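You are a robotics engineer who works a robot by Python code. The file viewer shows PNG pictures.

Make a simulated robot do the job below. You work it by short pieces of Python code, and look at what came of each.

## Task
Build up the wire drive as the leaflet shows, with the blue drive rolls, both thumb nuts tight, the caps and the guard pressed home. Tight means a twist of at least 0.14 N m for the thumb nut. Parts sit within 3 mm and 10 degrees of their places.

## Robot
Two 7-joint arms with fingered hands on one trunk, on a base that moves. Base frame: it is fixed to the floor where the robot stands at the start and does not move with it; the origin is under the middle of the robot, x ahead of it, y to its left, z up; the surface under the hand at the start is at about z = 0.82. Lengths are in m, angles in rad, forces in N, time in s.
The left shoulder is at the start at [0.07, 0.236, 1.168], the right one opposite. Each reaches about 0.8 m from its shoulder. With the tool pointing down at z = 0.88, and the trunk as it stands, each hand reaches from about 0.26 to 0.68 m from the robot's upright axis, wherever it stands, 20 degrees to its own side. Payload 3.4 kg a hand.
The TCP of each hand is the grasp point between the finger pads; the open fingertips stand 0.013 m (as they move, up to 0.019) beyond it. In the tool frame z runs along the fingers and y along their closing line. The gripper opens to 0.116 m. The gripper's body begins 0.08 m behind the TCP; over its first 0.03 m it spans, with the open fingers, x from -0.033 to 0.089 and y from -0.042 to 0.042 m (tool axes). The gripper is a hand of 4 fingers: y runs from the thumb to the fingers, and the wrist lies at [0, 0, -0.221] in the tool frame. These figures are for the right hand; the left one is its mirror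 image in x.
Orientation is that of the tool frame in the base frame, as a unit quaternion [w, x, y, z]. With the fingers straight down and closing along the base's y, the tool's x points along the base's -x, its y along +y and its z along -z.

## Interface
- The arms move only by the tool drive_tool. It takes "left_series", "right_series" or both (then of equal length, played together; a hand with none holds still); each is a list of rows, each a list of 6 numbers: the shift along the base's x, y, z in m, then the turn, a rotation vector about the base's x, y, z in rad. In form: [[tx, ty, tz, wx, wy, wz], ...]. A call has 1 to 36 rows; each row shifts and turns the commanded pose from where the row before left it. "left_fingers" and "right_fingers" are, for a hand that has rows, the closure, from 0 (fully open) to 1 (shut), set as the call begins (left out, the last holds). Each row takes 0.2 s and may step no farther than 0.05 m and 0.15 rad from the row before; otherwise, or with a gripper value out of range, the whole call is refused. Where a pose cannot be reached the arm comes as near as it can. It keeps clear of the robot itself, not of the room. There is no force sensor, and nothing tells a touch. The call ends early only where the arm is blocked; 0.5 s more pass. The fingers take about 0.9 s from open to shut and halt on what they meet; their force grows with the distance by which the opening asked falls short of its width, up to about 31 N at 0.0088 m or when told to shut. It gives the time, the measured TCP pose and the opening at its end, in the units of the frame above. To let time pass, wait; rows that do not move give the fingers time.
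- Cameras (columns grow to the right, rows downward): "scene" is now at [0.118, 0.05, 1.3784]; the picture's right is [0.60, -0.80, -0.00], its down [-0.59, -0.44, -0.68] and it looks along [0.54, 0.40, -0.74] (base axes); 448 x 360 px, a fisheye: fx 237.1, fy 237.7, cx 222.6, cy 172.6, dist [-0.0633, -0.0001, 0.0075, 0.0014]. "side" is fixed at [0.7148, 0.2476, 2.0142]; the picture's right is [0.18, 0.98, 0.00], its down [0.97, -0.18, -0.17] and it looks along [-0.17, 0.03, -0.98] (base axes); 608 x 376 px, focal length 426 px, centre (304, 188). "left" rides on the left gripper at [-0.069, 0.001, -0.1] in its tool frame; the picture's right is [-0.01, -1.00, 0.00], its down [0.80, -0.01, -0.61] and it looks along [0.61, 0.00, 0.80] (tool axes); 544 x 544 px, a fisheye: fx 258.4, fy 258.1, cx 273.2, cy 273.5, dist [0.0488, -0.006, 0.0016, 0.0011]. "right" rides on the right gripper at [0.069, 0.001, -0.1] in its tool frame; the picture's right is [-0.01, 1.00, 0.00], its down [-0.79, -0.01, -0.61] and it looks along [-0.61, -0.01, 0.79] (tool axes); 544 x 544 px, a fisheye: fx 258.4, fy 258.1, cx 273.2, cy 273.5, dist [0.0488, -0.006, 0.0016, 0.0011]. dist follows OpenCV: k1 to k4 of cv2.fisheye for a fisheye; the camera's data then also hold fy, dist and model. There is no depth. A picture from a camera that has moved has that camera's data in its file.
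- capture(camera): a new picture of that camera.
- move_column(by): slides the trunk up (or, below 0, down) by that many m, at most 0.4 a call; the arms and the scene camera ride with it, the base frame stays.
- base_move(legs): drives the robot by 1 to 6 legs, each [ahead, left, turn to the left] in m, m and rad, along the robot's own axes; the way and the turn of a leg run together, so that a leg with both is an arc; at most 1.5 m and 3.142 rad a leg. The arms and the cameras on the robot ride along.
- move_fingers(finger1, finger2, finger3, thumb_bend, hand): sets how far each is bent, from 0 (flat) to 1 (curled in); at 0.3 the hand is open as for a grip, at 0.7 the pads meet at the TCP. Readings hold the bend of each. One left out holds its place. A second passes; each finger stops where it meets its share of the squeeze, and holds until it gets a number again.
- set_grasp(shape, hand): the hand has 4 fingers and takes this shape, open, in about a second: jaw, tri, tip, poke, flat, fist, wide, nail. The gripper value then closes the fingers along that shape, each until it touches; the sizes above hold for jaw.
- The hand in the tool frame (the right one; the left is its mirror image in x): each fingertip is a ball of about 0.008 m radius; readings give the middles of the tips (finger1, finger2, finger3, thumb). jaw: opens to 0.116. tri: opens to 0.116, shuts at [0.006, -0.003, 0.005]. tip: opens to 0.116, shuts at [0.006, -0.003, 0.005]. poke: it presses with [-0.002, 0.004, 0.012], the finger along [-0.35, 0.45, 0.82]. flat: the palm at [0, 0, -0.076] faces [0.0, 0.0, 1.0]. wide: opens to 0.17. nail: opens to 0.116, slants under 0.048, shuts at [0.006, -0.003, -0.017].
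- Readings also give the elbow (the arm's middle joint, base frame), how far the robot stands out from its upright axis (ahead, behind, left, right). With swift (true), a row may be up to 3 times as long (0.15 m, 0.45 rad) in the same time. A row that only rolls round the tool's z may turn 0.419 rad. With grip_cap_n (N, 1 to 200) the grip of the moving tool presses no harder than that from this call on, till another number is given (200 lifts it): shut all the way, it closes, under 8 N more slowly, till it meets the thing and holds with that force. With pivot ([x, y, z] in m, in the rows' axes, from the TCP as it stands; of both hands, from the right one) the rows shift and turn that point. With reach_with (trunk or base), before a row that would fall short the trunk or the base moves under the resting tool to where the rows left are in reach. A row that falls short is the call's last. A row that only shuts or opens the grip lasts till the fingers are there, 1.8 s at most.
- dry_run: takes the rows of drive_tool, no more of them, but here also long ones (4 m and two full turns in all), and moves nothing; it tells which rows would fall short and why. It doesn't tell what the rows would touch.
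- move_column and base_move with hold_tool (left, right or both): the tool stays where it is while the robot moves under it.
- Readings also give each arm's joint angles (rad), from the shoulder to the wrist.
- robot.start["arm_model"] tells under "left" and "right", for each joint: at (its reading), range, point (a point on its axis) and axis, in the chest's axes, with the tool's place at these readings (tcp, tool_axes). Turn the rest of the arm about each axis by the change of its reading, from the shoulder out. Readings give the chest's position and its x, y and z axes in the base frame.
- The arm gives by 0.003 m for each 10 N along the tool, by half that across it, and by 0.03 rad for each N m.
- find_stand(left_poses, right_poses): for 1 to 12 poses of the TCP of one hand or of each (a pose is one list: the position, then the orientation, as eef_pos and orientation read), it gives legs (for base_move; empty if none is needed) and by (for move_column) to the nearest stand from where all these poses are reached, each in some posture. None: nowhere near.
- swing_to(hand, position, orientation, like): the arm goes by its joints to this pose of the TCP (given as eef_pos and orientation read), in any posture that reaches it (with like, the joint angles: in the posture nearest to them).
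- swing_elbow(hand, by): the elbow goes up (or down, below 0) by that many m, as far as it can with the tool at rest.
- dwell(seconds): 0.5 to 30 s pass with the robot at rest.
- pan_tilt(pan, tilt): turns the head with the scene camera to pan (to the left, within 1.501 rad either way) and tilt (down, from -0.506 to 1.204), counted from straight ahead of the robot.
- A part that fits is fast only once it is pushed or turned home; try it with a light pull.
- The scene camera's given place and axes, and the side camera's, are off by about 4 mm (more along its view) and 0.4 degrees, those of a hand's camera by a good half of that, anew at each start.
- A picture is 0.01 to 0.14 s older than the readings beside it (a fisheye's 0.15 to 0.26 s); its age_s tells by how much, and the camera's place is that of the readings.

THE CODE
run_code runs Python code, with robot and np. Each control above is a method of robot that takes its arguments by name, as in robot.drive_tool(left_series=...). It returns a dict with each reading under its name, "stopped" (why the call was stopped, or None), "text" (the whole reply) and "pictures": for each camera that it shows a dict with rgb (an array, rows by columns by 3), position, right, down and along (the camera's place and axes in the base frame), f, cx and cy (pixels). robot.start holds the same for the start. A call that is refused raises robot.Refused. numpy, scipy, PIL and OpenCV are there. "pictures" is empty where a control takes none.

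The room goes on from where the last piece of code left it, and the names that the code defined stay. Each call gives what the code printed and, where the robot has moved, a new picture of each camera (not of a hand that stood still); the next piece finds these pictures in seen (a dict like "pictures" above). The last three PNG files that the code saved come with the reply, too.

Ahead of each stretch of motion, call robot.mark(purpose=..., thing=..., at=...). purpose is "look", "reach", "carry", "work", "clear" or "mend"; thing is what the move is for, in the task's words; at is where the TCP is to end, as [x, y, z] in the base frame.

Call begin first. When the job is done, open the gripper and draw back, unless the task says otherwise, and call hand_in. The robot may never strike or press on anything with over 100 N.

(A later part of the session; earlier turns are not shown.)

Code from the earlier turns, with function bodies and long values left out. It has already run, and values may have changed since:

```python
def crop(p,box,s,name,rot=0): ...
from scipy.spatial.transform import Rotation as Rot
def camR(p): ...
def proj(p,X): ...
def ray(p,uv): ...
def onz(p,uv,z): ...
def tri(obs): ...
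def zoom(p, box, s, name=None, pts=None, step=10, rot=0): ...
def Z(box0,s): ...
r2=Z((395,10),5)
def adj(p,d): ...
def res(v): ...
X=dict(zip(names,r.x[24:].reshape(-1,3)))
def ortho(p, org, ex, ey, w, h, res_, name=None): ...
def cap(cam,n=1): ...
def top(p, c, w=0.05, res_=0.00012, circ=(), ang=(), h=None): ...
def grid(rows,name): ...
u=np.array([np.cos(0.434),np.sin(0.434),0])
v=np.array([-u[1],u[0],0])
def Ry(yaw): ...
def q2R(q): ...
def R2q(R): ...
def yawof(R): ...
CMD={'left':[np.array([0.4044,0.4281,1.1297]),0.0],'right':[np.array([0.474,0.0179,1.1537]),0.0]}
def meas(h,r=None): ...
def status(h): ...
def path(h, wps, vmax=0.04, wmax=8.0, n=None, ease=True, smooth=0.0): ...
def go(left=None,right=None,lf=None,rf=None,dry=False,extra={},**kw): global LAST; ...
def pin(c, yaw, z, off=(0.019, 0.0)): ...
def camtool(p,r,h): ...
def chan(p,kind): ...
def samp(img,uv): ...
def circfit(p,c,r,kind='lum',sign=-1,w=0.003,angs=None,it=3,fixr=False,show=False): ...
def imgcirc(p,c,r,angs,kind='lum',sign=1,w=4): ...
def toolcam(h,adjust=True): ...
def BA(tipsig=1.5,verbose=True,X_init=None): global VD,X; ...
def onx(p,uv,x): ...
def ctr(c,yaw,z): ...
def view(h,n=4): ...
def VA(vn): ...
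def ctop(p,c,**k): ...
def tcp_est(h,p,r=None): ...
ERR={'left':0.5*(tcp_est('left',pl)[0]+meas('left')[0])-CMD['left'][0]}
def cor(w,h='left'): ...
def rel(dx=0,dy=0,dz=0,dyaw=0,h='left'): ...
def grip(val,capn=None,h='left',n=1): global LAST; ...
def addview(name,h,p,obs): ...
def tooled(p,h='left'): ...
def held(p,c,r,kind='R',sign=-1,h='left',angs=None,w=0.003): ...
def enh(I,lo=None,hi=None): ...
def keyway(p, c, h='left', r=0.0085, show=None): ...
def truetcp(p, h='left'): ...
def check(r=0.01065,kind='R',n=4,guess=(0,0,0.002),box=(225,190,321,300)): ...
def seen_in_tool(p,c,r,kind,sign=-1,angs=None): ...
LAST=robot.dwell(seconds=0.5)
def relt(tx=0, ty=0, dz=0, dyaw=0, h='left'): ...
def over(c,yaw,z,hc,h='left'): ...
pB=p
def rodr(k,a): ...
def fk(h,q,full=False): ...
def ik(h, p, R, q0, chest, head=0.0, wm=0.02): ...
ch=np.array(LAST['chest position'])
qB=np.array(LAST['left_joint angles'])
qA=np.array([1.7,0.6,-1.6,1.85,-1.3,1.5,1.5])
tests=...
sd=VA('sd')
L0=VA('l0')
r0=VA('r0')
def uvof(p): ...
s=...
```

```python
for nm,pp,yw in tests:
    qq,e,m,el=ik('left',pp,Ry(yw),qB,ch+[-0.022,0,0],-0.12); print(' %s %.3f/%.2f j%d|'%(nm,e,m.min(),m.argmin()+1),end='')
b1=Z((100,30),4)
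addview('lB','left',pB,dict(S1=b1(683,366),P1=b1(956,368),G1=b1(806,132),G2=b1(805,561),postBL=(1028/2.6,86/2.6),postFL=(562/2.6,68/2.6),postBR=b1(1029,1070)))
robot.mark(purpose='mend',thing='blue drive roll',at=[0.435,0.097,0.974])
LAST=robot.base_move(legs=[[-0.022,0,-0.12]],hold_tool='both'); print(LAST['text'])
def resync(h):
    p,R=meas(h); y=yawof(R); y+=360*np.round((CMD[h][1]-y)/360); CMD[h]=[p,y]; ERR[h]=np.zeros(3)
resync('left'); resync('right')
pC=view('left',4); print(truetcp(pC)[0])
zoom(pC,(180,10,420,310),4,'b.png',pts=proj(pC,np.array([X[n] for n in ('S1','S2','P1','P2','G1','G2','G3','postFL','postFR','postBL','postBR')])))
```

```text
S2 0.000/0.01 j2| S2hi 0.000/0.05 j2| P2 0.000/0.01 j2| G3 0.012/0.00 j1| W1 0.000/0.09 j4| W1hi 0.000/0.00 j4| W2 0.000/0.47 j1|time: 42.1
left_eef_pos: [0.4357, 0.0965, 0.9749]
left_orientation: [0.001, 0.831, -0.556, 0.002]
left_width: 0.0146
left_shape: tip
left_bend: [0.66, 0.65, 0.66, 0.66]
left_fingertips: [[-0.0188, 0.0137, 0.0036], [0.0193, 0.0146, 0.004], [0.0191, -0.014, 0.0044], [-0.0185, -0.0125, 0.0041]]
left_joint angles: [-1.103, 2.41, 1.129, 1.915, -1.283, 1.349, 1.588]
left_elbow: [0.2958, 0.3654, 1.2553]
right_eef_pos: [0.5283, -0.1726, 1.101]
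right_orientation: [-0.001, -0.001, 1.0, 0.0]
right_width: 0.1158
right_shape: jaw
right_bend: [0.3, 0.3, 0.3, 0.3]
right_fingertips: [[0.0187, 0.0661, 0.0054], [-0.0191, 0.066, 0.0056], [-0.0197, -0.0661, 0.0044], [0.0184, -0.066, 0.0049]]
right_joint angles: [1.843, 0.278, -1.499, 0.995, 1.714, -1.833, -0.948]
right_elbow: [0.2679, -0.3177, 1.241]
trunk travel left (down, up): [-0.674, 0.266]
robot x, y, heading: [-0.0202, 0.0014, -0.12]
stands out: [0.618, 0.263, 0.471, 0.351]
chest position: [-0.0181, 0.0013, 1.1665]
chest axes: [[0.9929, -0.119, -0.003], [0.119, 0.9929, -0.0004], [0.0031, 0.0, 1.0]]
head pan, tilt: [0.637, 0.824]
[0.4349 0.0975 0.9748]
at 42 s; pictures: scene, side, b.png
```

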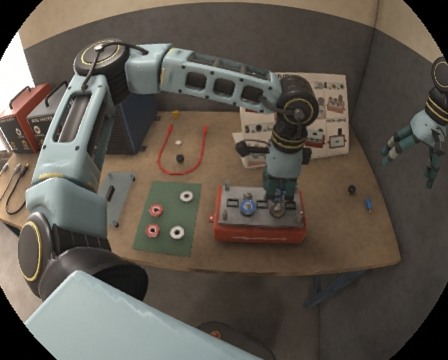

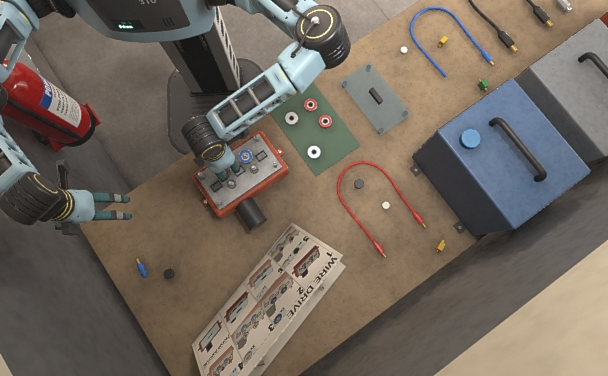

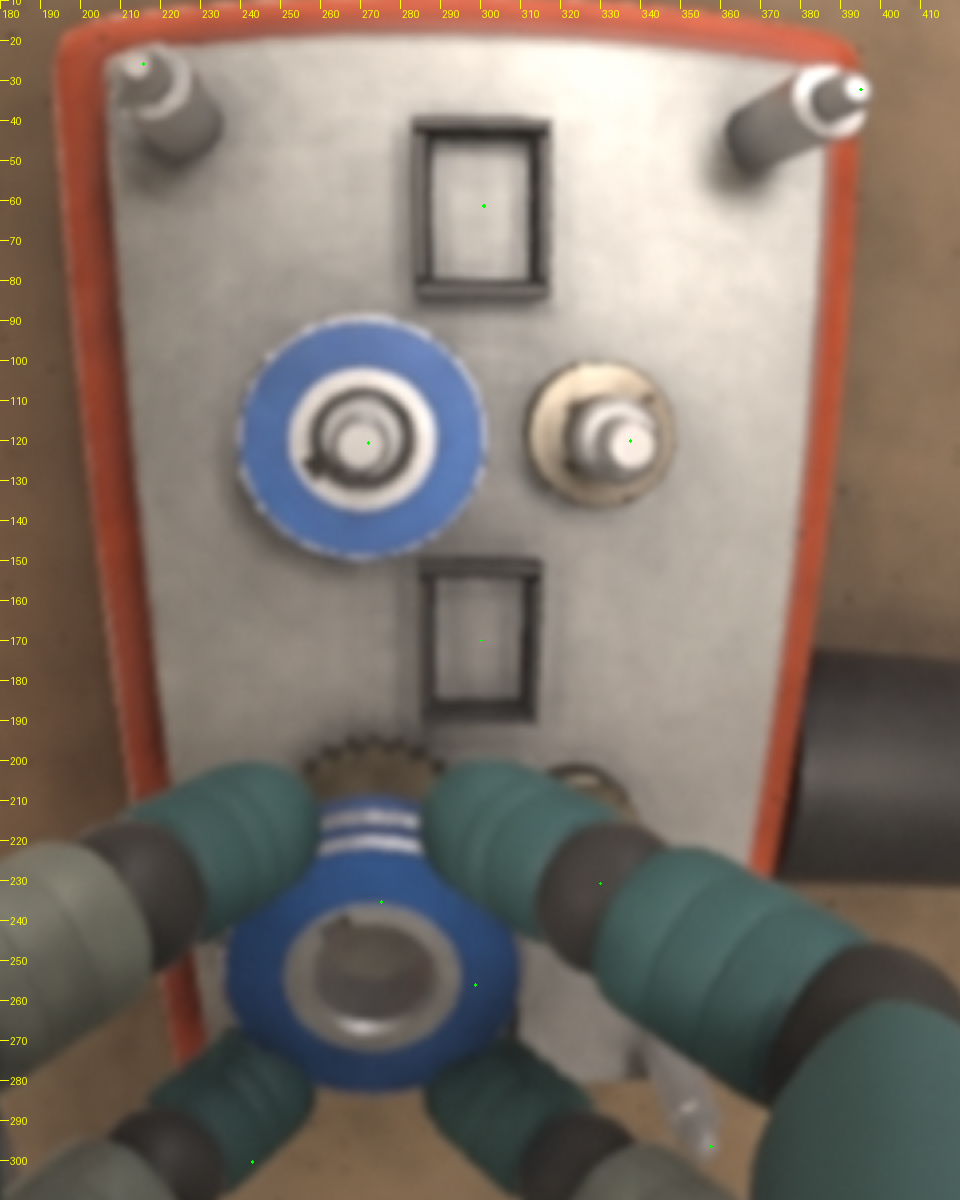

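```python
ns=BA(2.0)
for n in ns[:11]: print(n,X[n])
_go=go
def go(left=None,right=None,check=True,**kw):
    if check and not kw.get('dry'):
        import io,contextlib
        with contextlib.redirect_stdout(io.StringIO()): r=_go(left,right,dry=True,**{k:v for k,v in kw.items() if k not in('lf','rf','extra')})
        if 'every row is in reach' not in r['text']: print(r['text']); raise RuntimeError('not in reach')
    r=_go(left,right,**kw)
    if not kw.get('dry'):
        for l in r['text'].split('\n'):
            if 'reach' in l or 'block' in l or 'short' in l: print('!!',l)
    return r
hc,e=held(pC,[0,0,0.002],0.01065); print(hc)
T=X['S2']
robot.mark(purpose='carry',thing='blue drive roll',at=[0.442,0.0837,0.915])
go(left=[over(T,116.5,0.965,hc),over(T,116.5,0.946,hc)],vmax=0.012,smooth=0.7)
p,t,R,hc=check(box=(215,170,331,300)); print(180-keyway(tooled(p),hc), T)
print('S1 hub',circfit(p,np.r_[X['S1'][:2],0.9137],0.01065,'R',-1))
zoom(p,(180,10,420,310),4,'b.png',pts=proj(p,np.array([X[n] for n in ('S1','S2','P1','P2','G1','G2','G3','postFL','postFR','postBL','postBR')])))
```

```text
r0 rms 0.21 max 0.60 [ 0.1 -0.  -0.1  0.1  0.2 -0.2]
l0 rms 0.21 max 0.56 [ 0.2  0.1 -0.3 -0.1  0.7  0.1]
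sc0 rms 0.22 max 0.64 [-0.  -0.   0.1  0.   0.1  0.2]
sd rms 0.26 max 0.87 [ 0.   0.   0.  -0.   0.1  0.1]
l1 rms 0.10 max 0.30 [-0.5 -0.5  0.2  0.3  0.1 -0.5]
l2 rms 0.04 max 0.05 [-0.1  0.3  0.  -0.2 -0.1 -0.1]
l4 rms 0.07 max 0.11 [ 0.6 -0.1 -0.1  0.1  0.2  0.1]
l5 rms 0.32 max 1.00 [-0.7  0.5 -0.2 -0.2 -0.2  0.3]
l6 rms 0.16 max 0.40 [ 0.1 -0.6  0.3 -0.3 -0.5  0.2]
l10 rms 0.34 max 0.75 [ 0.2 -0.   0.2  0.1  0.  -0. ]
lB rms 0.28 max 0.78 [-0.2  0.  -0.1 -0.  -0.  -0.4]
tip [ 0.7 -0.5]
tip [2.7 0.3]
tip [-0.4  1.1]
tip [0.7 0.9]
left [-0.5  1.7  0.4 -3.5  4.4 -1.7]
right [ 6.3 -0.2 -1.6  0.8  1.3 -1.5]
scene [-3.2 -5.6 11.4  0.   1.6 11.1]
side [ 2.1  0.8  1.6 -0.8  2.2  1.6]
G1 [0.4138 0.1895 0.8987]
G2 [0.4441 0.1244 0.8984]
G3 [0.4744 0.0591 0.8985]
S1 [0.4117 0.1488 0.9272]
S2 [0.4424 0.0836 0.9262]
P1 [0.4461 0.1647 0.9215]
P2 [0.476  0.0995 0.9216]
postFL [0.3671 0.1858 0.9332]
postBL [0.4472 0.2224 0.9337]
postFR [0.4402 0.0271 0.9344]
postBR [0.521  0.0632 0.9325]
[0.0003 0.0006 0.0023]
left t 43.8 pos [0.443 0.086 0.945] err mm [ 0.2  1.9 -1. ] yaw 116.5 (cmd 116.5) tilt [ 0.  -0.2] w 0.0146 stopped None
   tips [[-0.0188, 0.0137, 0.0036], [0.0193, 0.0146, 0.004], [0.0191, -0.014, 0.0044], [-0.0185, -0.0125, 0.0041]] bend [0.66, 0.65, 0.66, 0.66] q [-1.114, 2.492, 1.037, 1.871, -1.283, 1.239, 1.658] chest z 1.1685
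tcp [0.4429 0.0845 0.9454] held [0.0003 0.0006 0.0023] -> [0.4425 0.084  0.9431] e 0.041
31.136775591386936 [0.4424 0.0836 0.9262]
S1 hub (array([0.4113, 0.1483, 0.9137]), np.float64(0.010670222602239588), np.float64(0.035242497454826896))
at 44 s; pictures: scene, left, side, a.png, b.png
```

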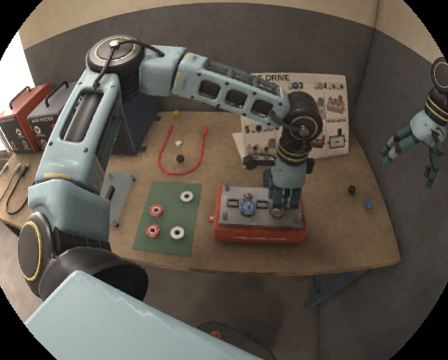

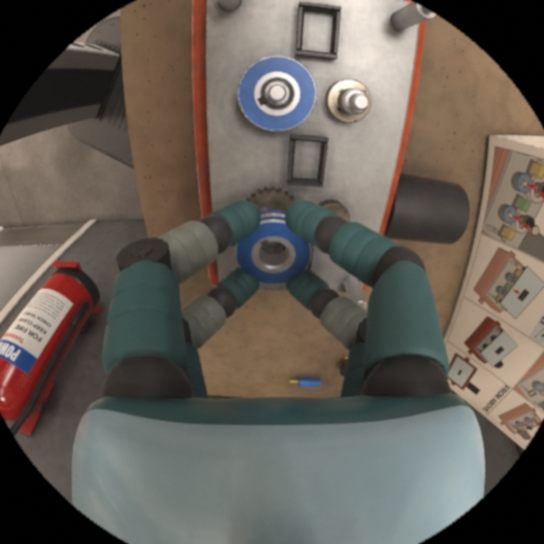

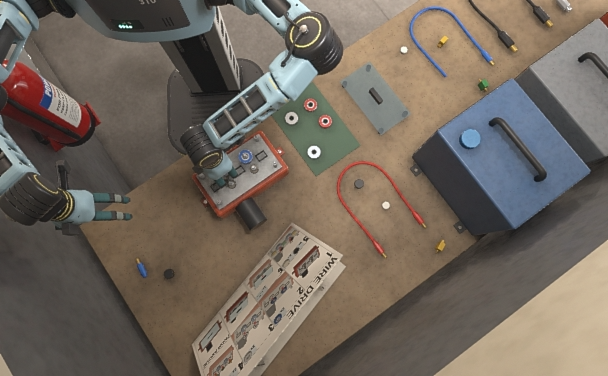

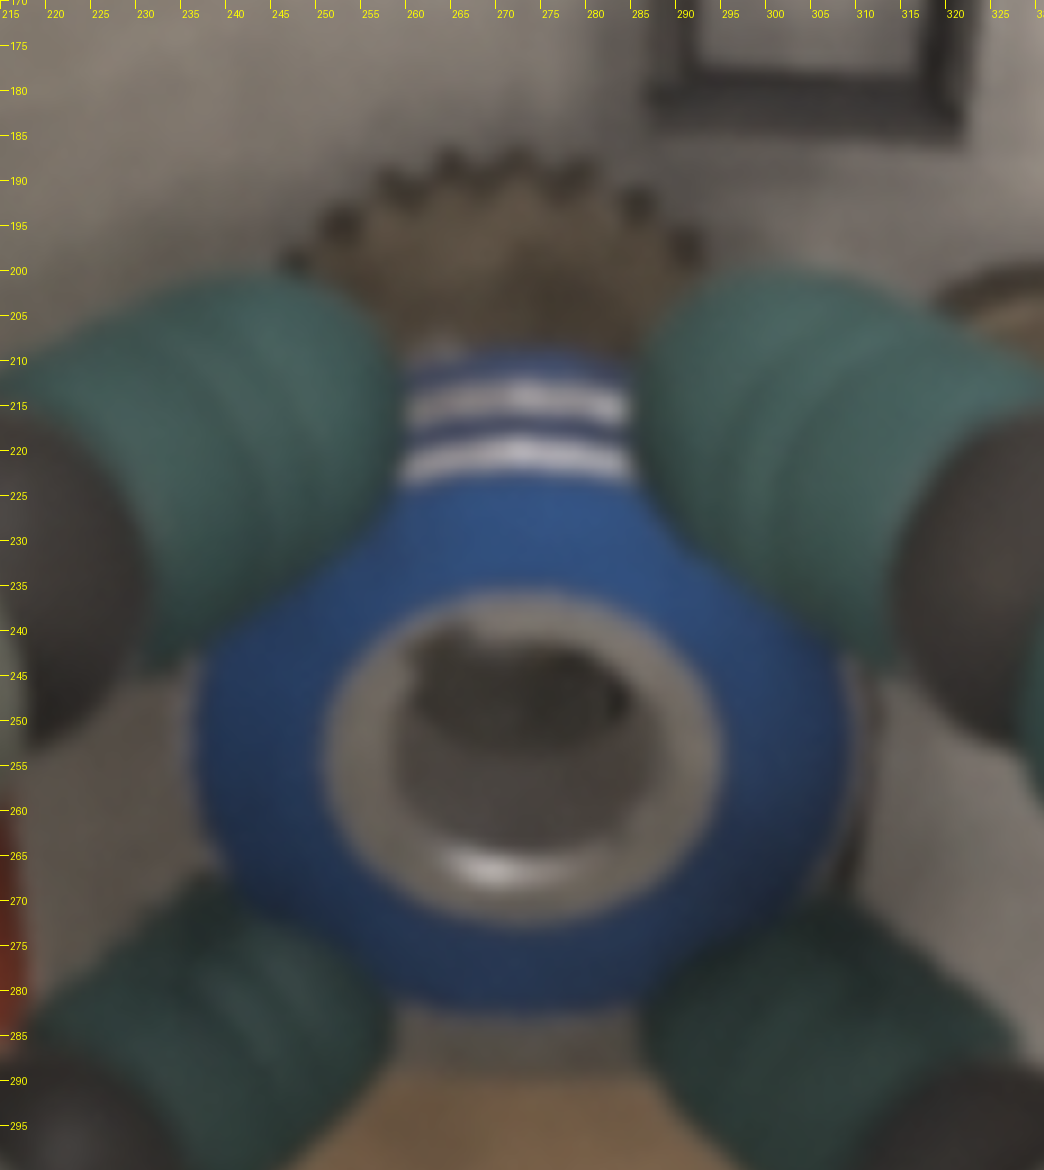

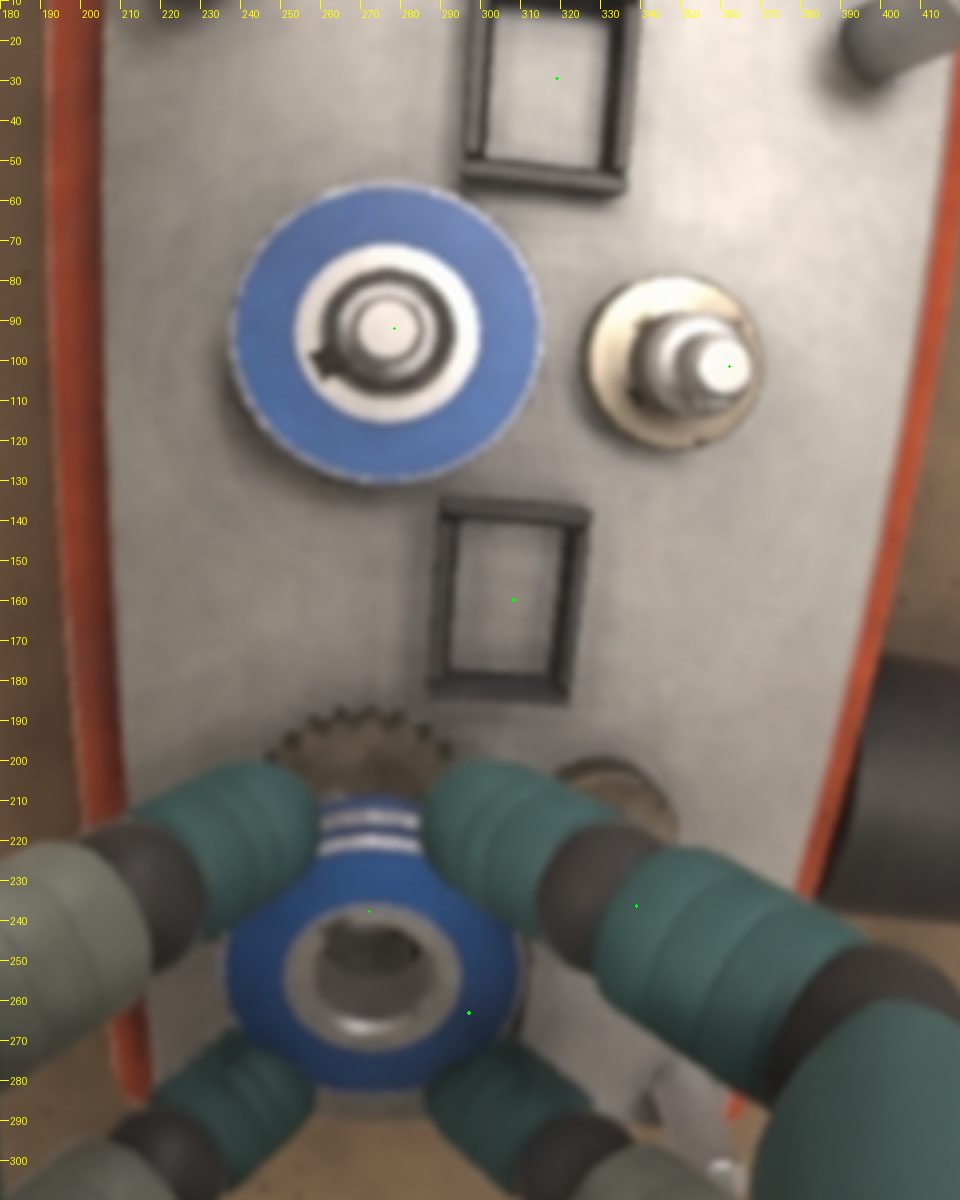

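```python
go(left=[rel(-0.0005,-0.0009,-0.003),rel(-0.0005,-0.0009,-0.0165)],vmax=0.005)
p,t,R,hc=check(); print('S1 hub',circfit(p,np.r_[X['S1'][:2],0.9137],0.01065,'R',-1))
```

```text
left t 45.4 pos [0.4413 0.0845 0.9294] err mm [-1.   1.3 -0.1] yaw 116.5 (cmd 116.5) tilt [-0.1 -0.2] w 0.0146 stopped None
   tips [[-0.0188, 0.0137, 0.0036], [0.0193, 0.0146, 0.004], [0.0191, -0.014, 0.0044], [-0.0185, -0.0125, 0.0041]] bend [0.66, 0.65, 0.66, 0.66] q [-1.136, 2.505, 1.014, 1.869, -1.306, 1.203, 1.669] chest z 1.1685
tcp [0.443  0.0851 0.9291] held [0.0003 0.0006 0.0024] -> [0.4426 0.0845 0.9267] e 0.041
S1 hub (array([0.4125, 0.1491, 0.9137]), np.float64(0.010593441493338395), np.float64(0.029810285364912162))
at 45 s; pictures: scene, left, side, a.png
```

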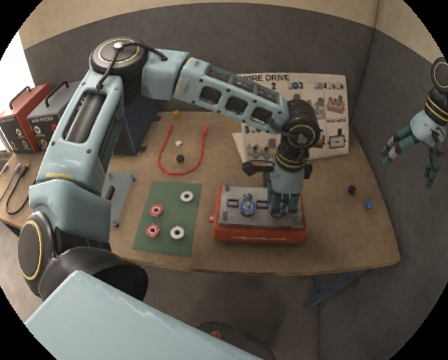

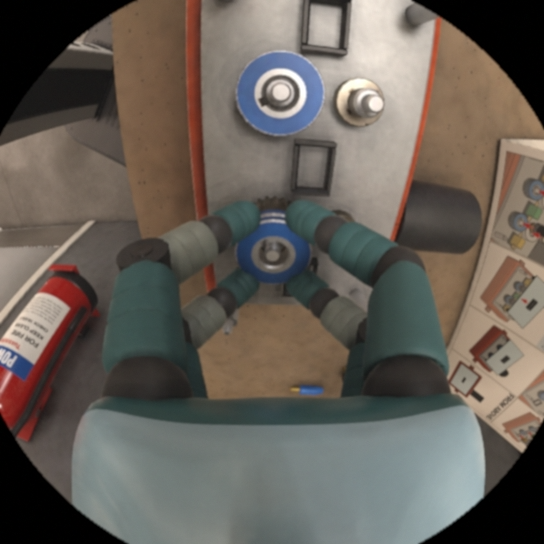

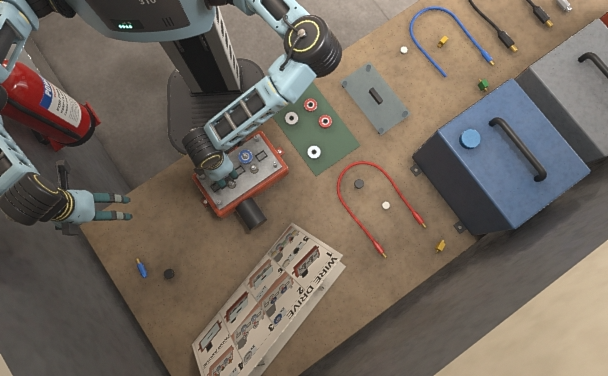

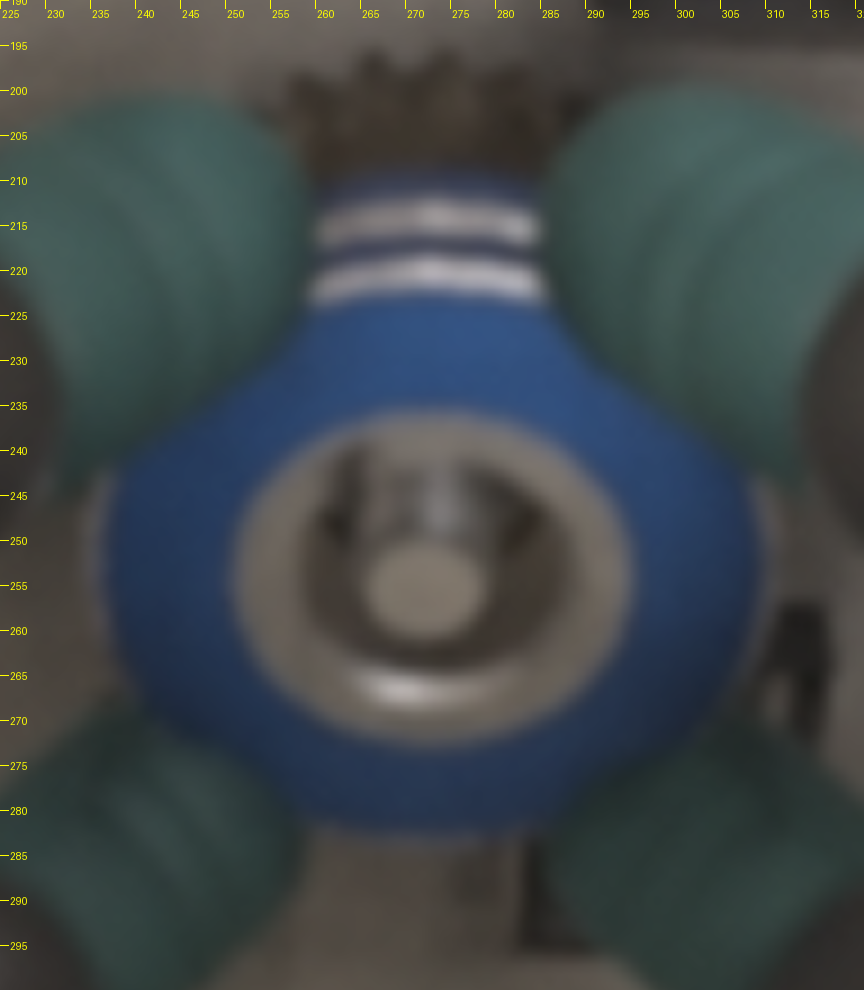

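```python
go(left=[relt(0.0003,0.0003,-0.003),relt(0.0003,0.0003,-0.0128)],vmax=0.003)
p,t,R,hc=check(); print('S1 hub',circfit(p,np.r_[X['S1'][:2],0.9137],0.01065,'R',-1))
```

```text
left t 47.3 pos [0.4422 0.0832 0.9161] err mm [ 0.   0.4 -0.6] yaw 116.5 (cmd 116.5) tilt [ 0.1 -0.3] w 0.0145 stopped None
   tips [[-0.0188, 0.0137, 0.0036], [0.0193, 0.0146, 0.004], [0.0191, -0.014, 0.0044], [-0.0185, -0.0125, 0.0041]] bend [0.66, 0.65, 0.66, 0.66] q [-1.155, 2.515, 0.997, 1.864, -1.325, 1.175, 1.674] chest z 1.1686
tcp [0.4432 0.0848 0.9173] held [0.0004 0.0007 0.0024] -> [0.4428 0.0841 0.9149] e 0.051
S1 hub (array([0.4124, 0.1498, 0.9137]), np.float64(0.0107476195545098), np.float64(0.03496873212200432))
at 47 s; pictures: scene, left, side, a.png
```

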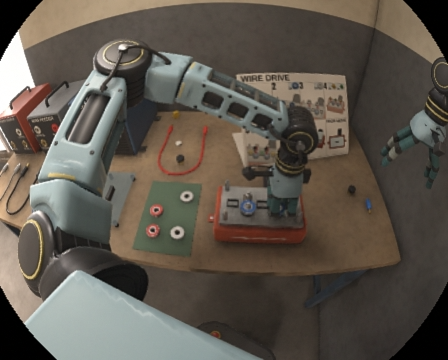

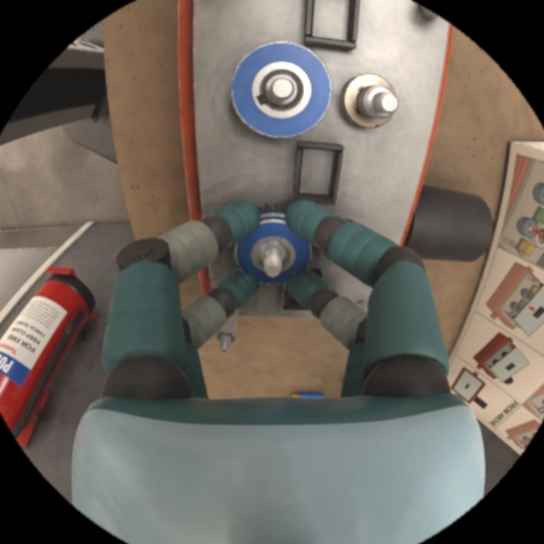

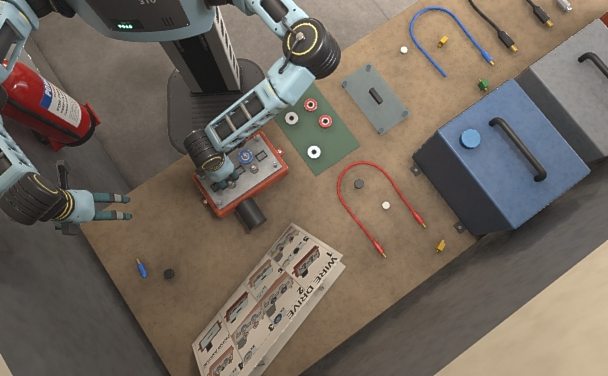

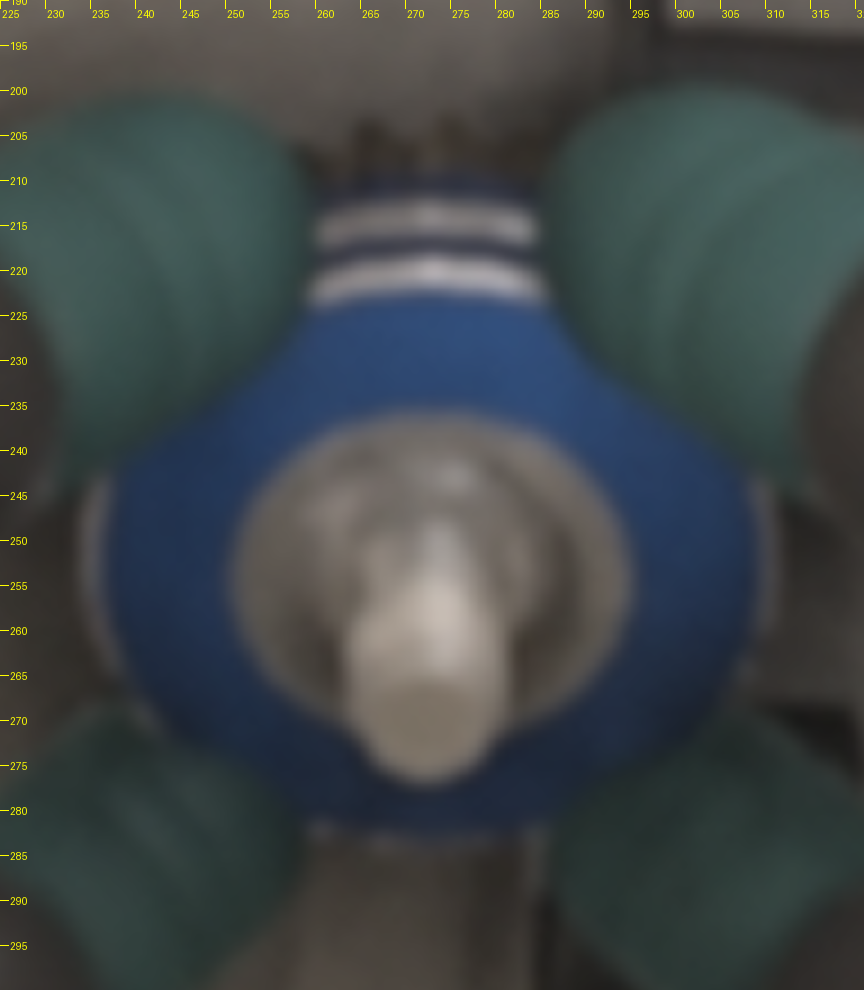

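```python
robot.mark(purpose='clear',thing='blue drive roll',at=[0.442,0.084,0.96])
grip(0.76)
go(left=[rel(0,0,0.02),rel(-0.002,0.006,0.046)],vmax=0.015)
p=view('left',6)
print('S1 hub',circfit(p,np.r_[X['S1'][:2],0.9137],0.01065,'R',-1))
print('S2 hub',circfit(p,np.r_[X['S2'][:2],0.9137],0.01065,'R',-1,angs=np.arange(-20,250,4)))
zoom(p,(200,60,380,290),5.5,'a.png',pts=proj(p,np.array([X[n] for n in ('S1','S2','P1','P2','G1','G2','G3')])))
ps_=view('side',3); print([circfit(ps_,X[n],0.0183,'lum',-1)[0] for n in ('W1','W2')])
```

```text
left t 48.6 pos [0.4428 0.0844 0.9169] err mm [0.6 1.6 0.2] yaw 116.5 (cmd 116.5) tilt [ 0.  -0.2] w 0.0281 stopped None
   tips [[-0.0188, 0.0222, 0.0049], [0.019, 0.0221, 0.0053], [0.0188, -0.022, 0.0047], [-0.0176, -0.0221, 0.0044]] bend [0.6, 0.6, 0.6, 0.6] q [-1.155, 2.517, 0.995, 1.866, -1.325, 1.173, 1.676] chest z 1.1685
left t 50.3 pos [0.4398 0.0902 0.9617] err mm [-0.4  1.4 -1. ] yaw 116.7 (cmd 116.5) tilt [-0.1 -0.4] w 0.0276 stopped None
   tips [[-0.0188, 0.0222, 0.0049], [0.019, 0.0221, 0.0053], [0.0188, -0.022, 0.0047], [-0.0176, -0.0221, 0.0044]] bend [0.6, 0.6, 0.6, 0.61] q [-1.054, 2.477, 1.025, 1.89, -1.241, 1.255, 1.644] chest z 1.1685
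S1 hub (array([0.4109, 0.149 , 0.9137]), np.float64(0.010726474355623973), np.float64(0.034601120145020224))
S2 hub (array([0.4414, 0.0836, 0.9137]), np.float64(0.01072871394137594), np.float64(0.0412122245751342))
[array([0.3007, 0.2905, 0.8347]), array([0.4119, 0.3358, 0.8346])]
at 50 s; pictures: scene, left, side, a.png
```

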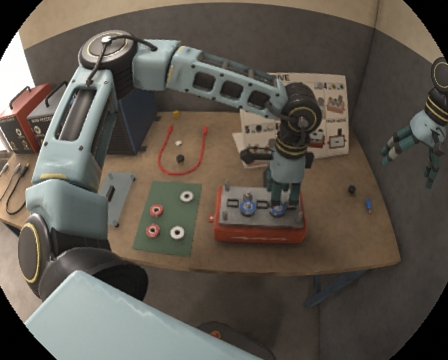

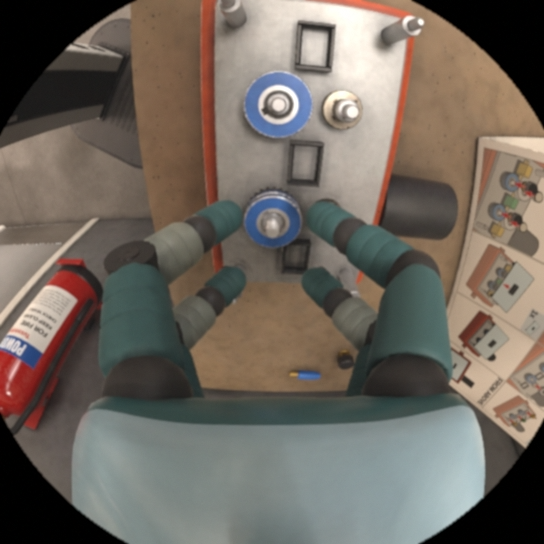

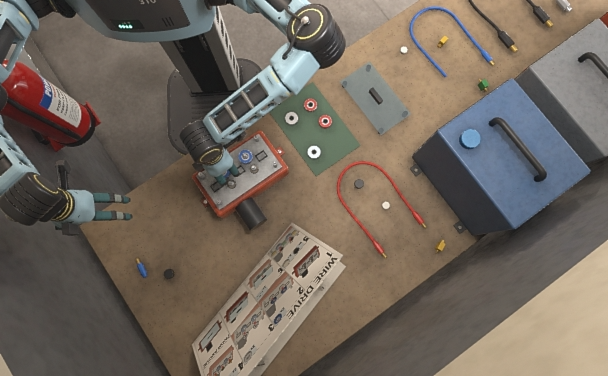

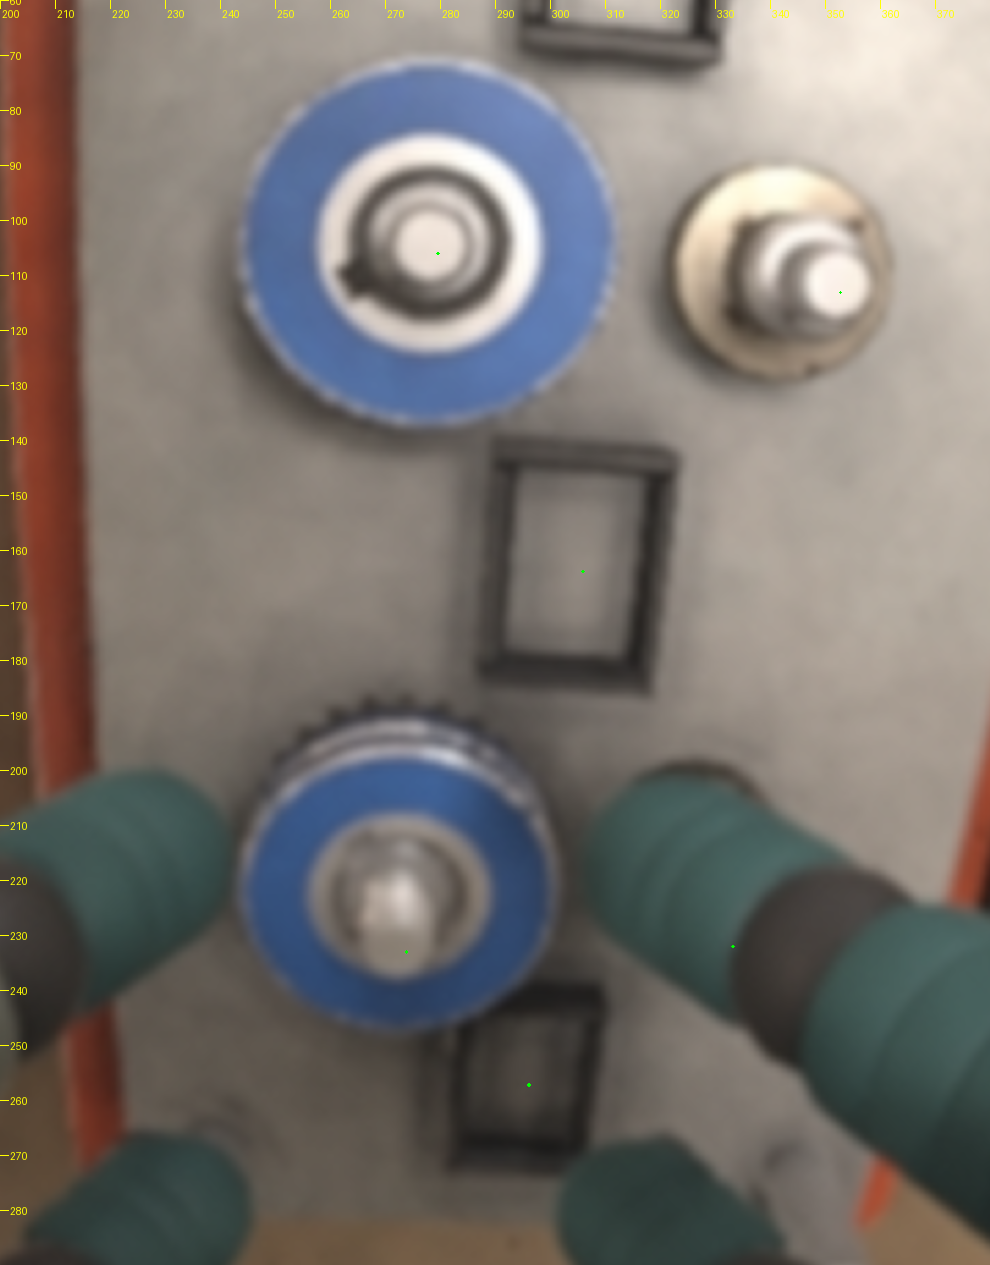

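```python
ERR['left']=np.array([-0.0003,0.0012,-0.0005])
robot.mark(purpose='reach',thing='white pressure roll',at=[0.412,0.336,0.838])
W=X['W2']
go(left=[(0.43,0.13,0.972,116),(0.414,0.29,0.965,115),cor((W[0],W[1],0.90,115)),cor((W[0],W[1],0.858,115))],lf=0.72,vmax=0.035,smooth=1.0)
p=view('left'); hc,e,R=seen_in_tool(p,W,0.01815,'lum'); print(hc,e,truetcp(p)[0]+R.apply(hc))
zoom(p,(170,150,380,345),5,'a.png')
```

```text
left t 54.0 pos [0.4137 0.3363 0.8578] err mm [ 1.2  1.6 -0.7] yaw 114.9 (cmd 115.0) tilt [-0.1 -0.2] w 0.0318 stopped None
   tips [[-0.0185, 0.0237, 0.0052], [0.019, 0.0241, 0.0051], [0.0185, -0.0239, 0.0047], [-0.0177, -0.0239, 0.0042]] bend [0.59, 0.59, 0.59, 0.59] q [-0.822, 1.731, 0.489, 1.998, -1.609, 1.215, 1.089] chest z 1.1666
[-0.0013 -0.0001  0.0204] 0.0737894166132555 [0.4125 0.3375 0.8378]
at 54 s; pictures: scene, left, side, a.png
```

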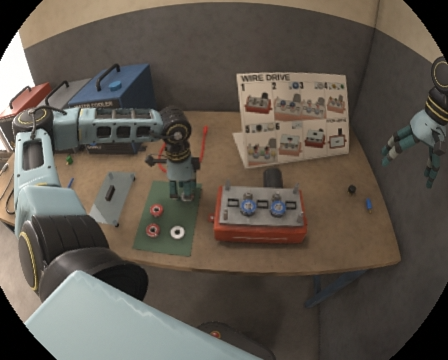

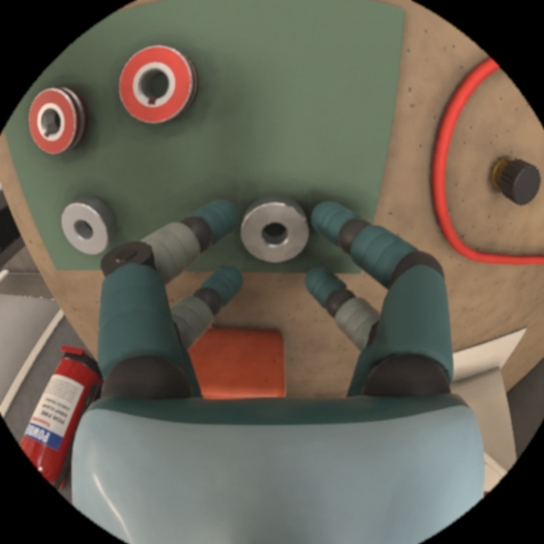

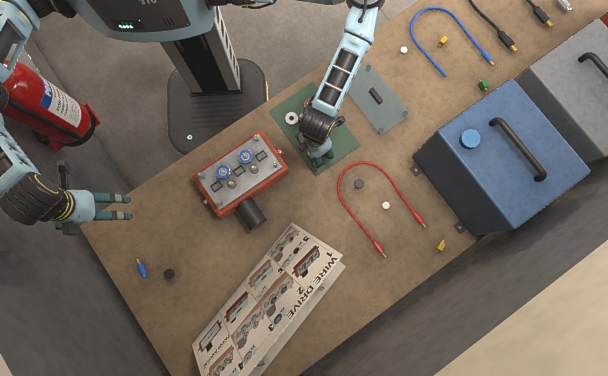

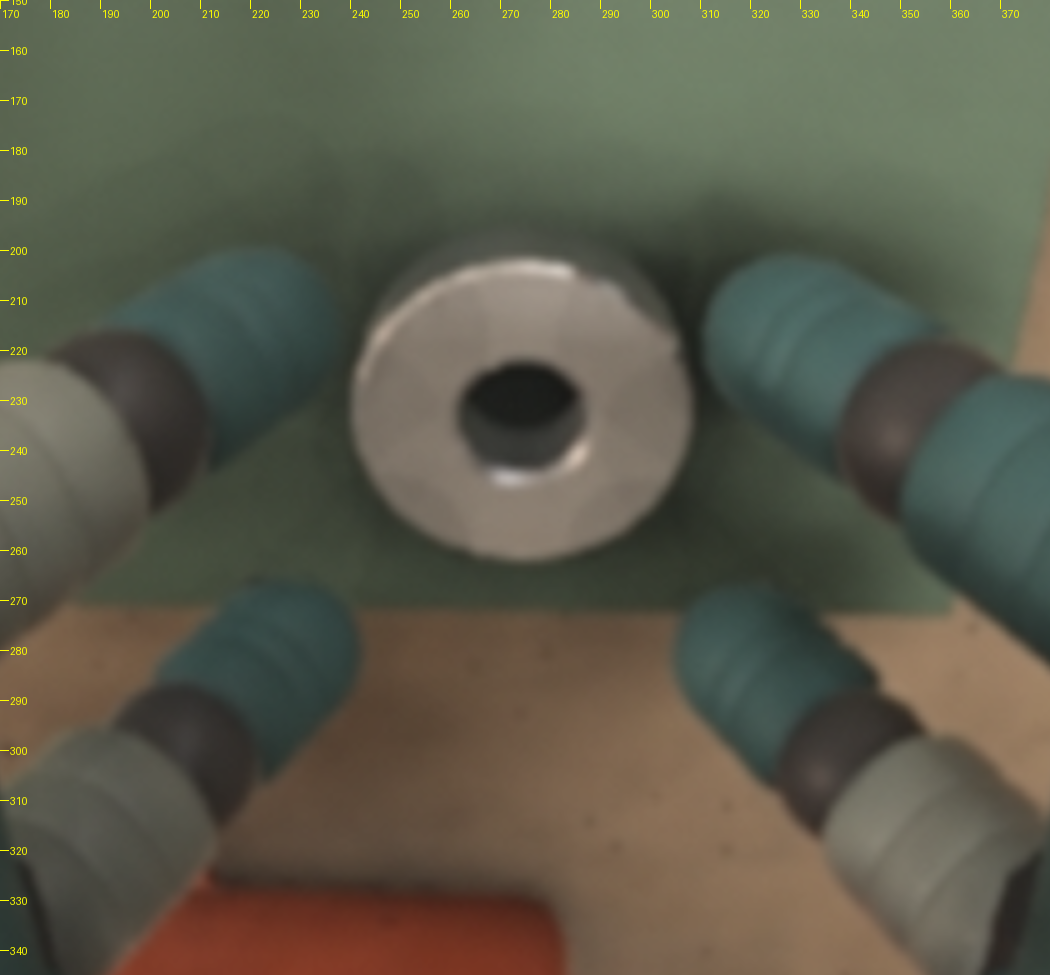

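```python
pNut=p
def intool(p,z,r,kind='lum',sign=-1,guess=None,angs=None,w=0.003):
    # circle on the plane z of the tool frame
    c,rr,e=circfit(tooled(p),[0,0,z] if guess is None else [guess[0],guess[1],z],r,kind,sign,angs=angs,w=w); return c,rr,e
go(left=[relt(0.0002,0,-0.0208)],vmax=0.008)
p=view('left'); hc,rr,e=intool(p,0.0033,0.0182); print(hc,rr,e)
if np.hypot(hc[0],hc[1])<0.003 and abs(rr-0.0183)<0.0007 and e<0.15:
    grip(1.0,8)
    robot.mark(purpose='carry',thing='white pressure roll',at=[0.476,0.0995,0.916])
    go(left=[rel(0,0,0.012),rel(0,0,0.04)],vmax=0.012)
    p=view('left'); print(intool(p,0.0025,0.0075,'lum',1,w=0.002)); zoom(p,(225,190,321,300),9,'a.png',step=5)
    zoom(pNut,(480,140,544,220),12,'b.png',step=5)
```

```text
left t 55.3 pos [0.4121 0.3365 0.8381] err mm [-0.5  2.   0.4] yaw 115.1 (cmd 115.0) tilt [-0.  -0.3] w 0.0318 stopped None
   tips [[-0.0185, 0.0237, 0.0052], [0.019, 0.0241, 0.0051], [0.0185, -0.0239, 0.0047], [-0.0177, -0.0239, 0.0042]] bend [0.59, 0.59, 0.59, 0.59] q [-0.878, 1.775, 0.468, 1.974, -1.613, 1.131, 1.1] chest z 1.1666
[-0.001   0.0001  0.0033] 0.018464462926384404 0.11325743399729499
left t 56.6 pos [0.4111 0.3362 0.8364] err mm [-1.5  1.7 -1.3] yaw 115.1 (cmd 115.0) tilt [-0.  -0.3] w 0.0162 stopped None
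   tips [[-0.0193, 0.015, 0.004], [0.0193, 0.0141, 0.0047], [0.0194, -0.015, 0.0042], [-0.0184, -0.0147, 0.0038]] bend [0.66, 0.66, 0.66, 0.64] q [-0.88, 1.775, 0.466, 1.976, -1.614, 1.127, 1.101] chest z 1.1665
left t 58.5 pos [0.4131 0.3357 0.8757] err mm [ 0.5  1.2 -2. ] yaw 115.1 (cmd 115.0) tilt [-0.  -0.3] w 0.0159 stopped None
   tips [[-0.0193, 0.015, 0.004], [0.0184, 0.0126, 0.0035], [0.0194, -0.015, 0.0042], [-0.0184, -0.0147, 0.0038]] bend [0.66, 0.67, 0.66, 0.64] q [-0.756, 1.707, 0.489, 2.014, -1.595, 1.279, 1.084] chest z 1.1665
(array([-0.0007, -0.0003,  0.0025]), np.float64(0.007064332080584705), np.float64(0.09152642084282346))
at 58 s; pictures: scene, left, side, a.png, b.png
```

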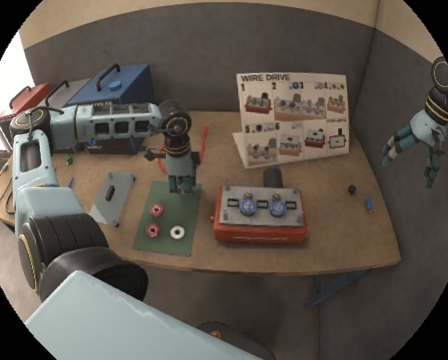

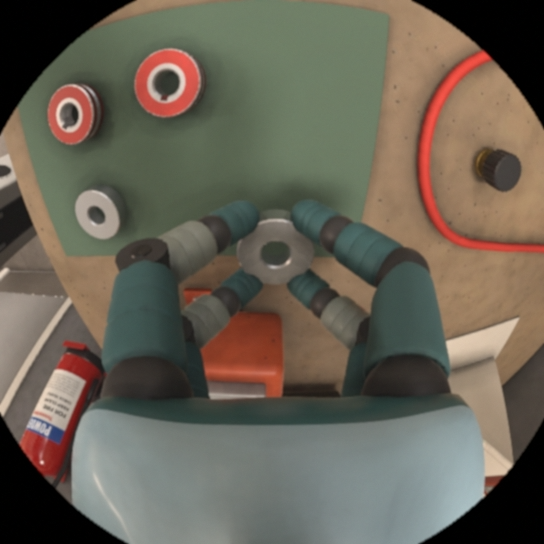

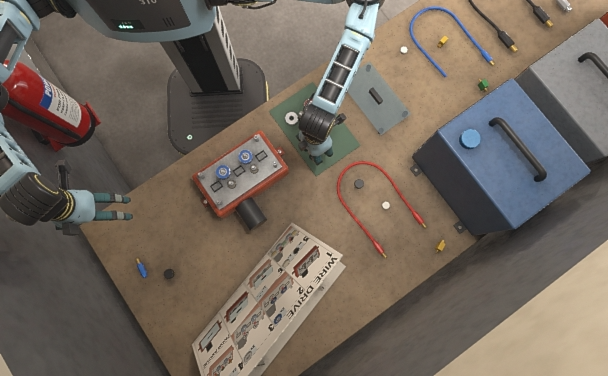

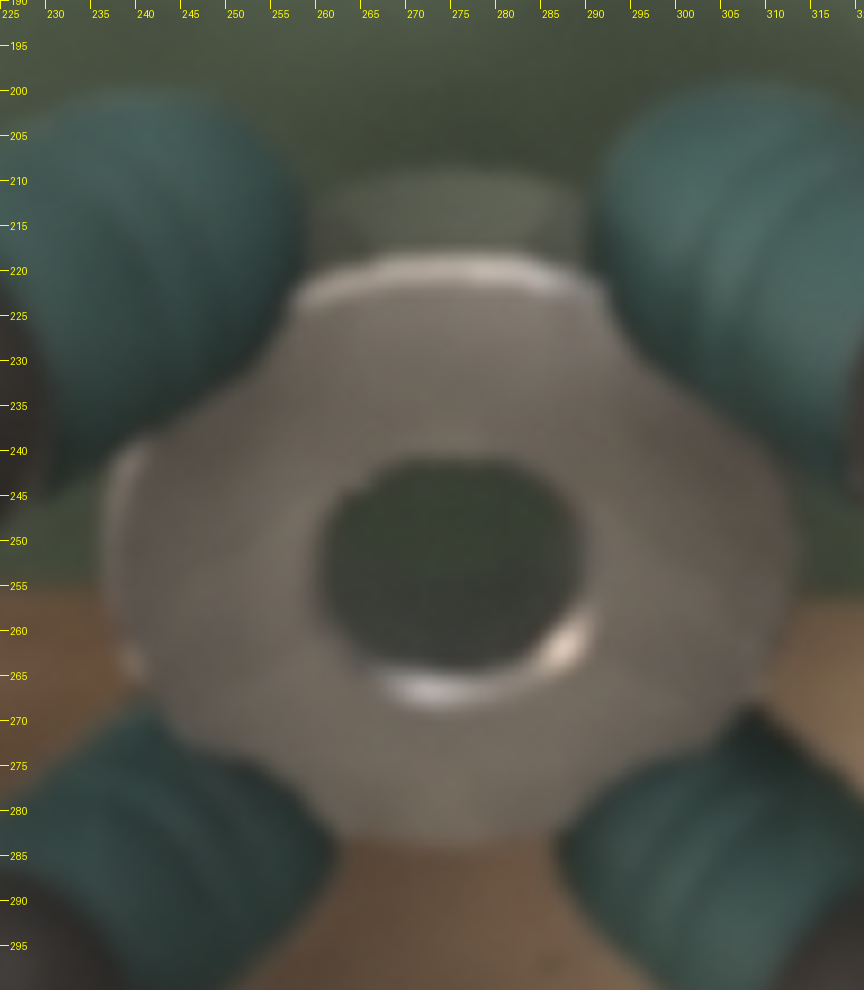

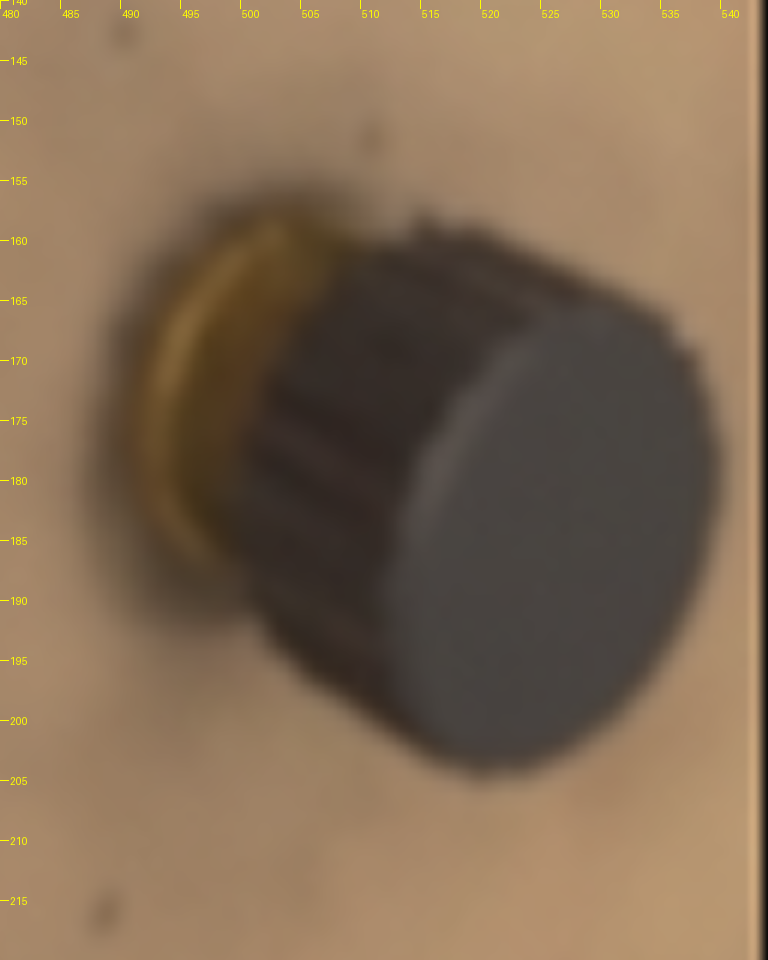

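```python
hc=np.array([0.0001,-0.0003,0.0022]); T=X['P2']
ERR['left']=np.array([0.0,0.0012,-0.0005])
wp=[(0.414,0.325,0.95,115),(0.435,0.25,0.975,115),cor(over(T,115,0.972,hc)),cor(over(T,115,0.941,hc))]
go(left=wp+[cor(over(T,115,0.915,hc))],dry=True,vmax=0.03,smooth=1.0)
go(left=wp,vmax=0.03,smooth=1.0)
def locate(p,refs):
    # shift of the true camera against its given place, from the hubs of the blue rolls
    d=[]
    for n,angs in refs:
        c0=np.r_[X[n][:2],0.9137]; c,r,e=circfit(p,c0,0.01067,'R',-1,angs=angs); d.append(c0-c); print(n,'shift',(c0-c)[:2]*1e3,'r %.5f e %.3f'%(r,e))
    return np.mean(d,0)
p=view('left'); t,R=truetcp(p); d=locate(p,[('S1',None)]); print('roll',t+d+R.apply(hc),T)
zoom(p,(180,60,400,310),5,'a.png',pts=proj(p,np.array([X[n]-d for n in ('S1','S2','P1','P2','G1','G2','G3')])))
```

```text
15 every row is in reach
left fingertips at the last pose, as now bent (base frame): [[0.454, 0.11, 0.911], [0.471, 0.077, 0.911], [0.497, 0.089, 0.911], [0.481, 0.123, 0.911]]
left t 62.2 pos [0.4749 0.101  0.941 ] err mm [-0.8  2.8 -0.5] yaw 115.1 (cmd 115.0) tilt [-0.  -0.3] w 0.0158 stopped None
   tips [[-0.0188, 0.0137, 0.004], [0.0184, 0.0126, 0.0035], [0.0188, -0.0136, 0.0031], [-0.0201, -0.0135, 0.0033]] bend [0.66, 0.67, 0.66, 0.65] q [-1.033, 2.56, 0.883, 1.745, -1.162, 1.159, 1.48] chest z 1.1675
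S1 shift [-0.3934 -0.2586] r 0.01068 e 0.038
roll [0.476  0.1001 0.9389] [0.476  0.0995 0.9216]
at 62 s; pictures: scene, left, side, a.png
```

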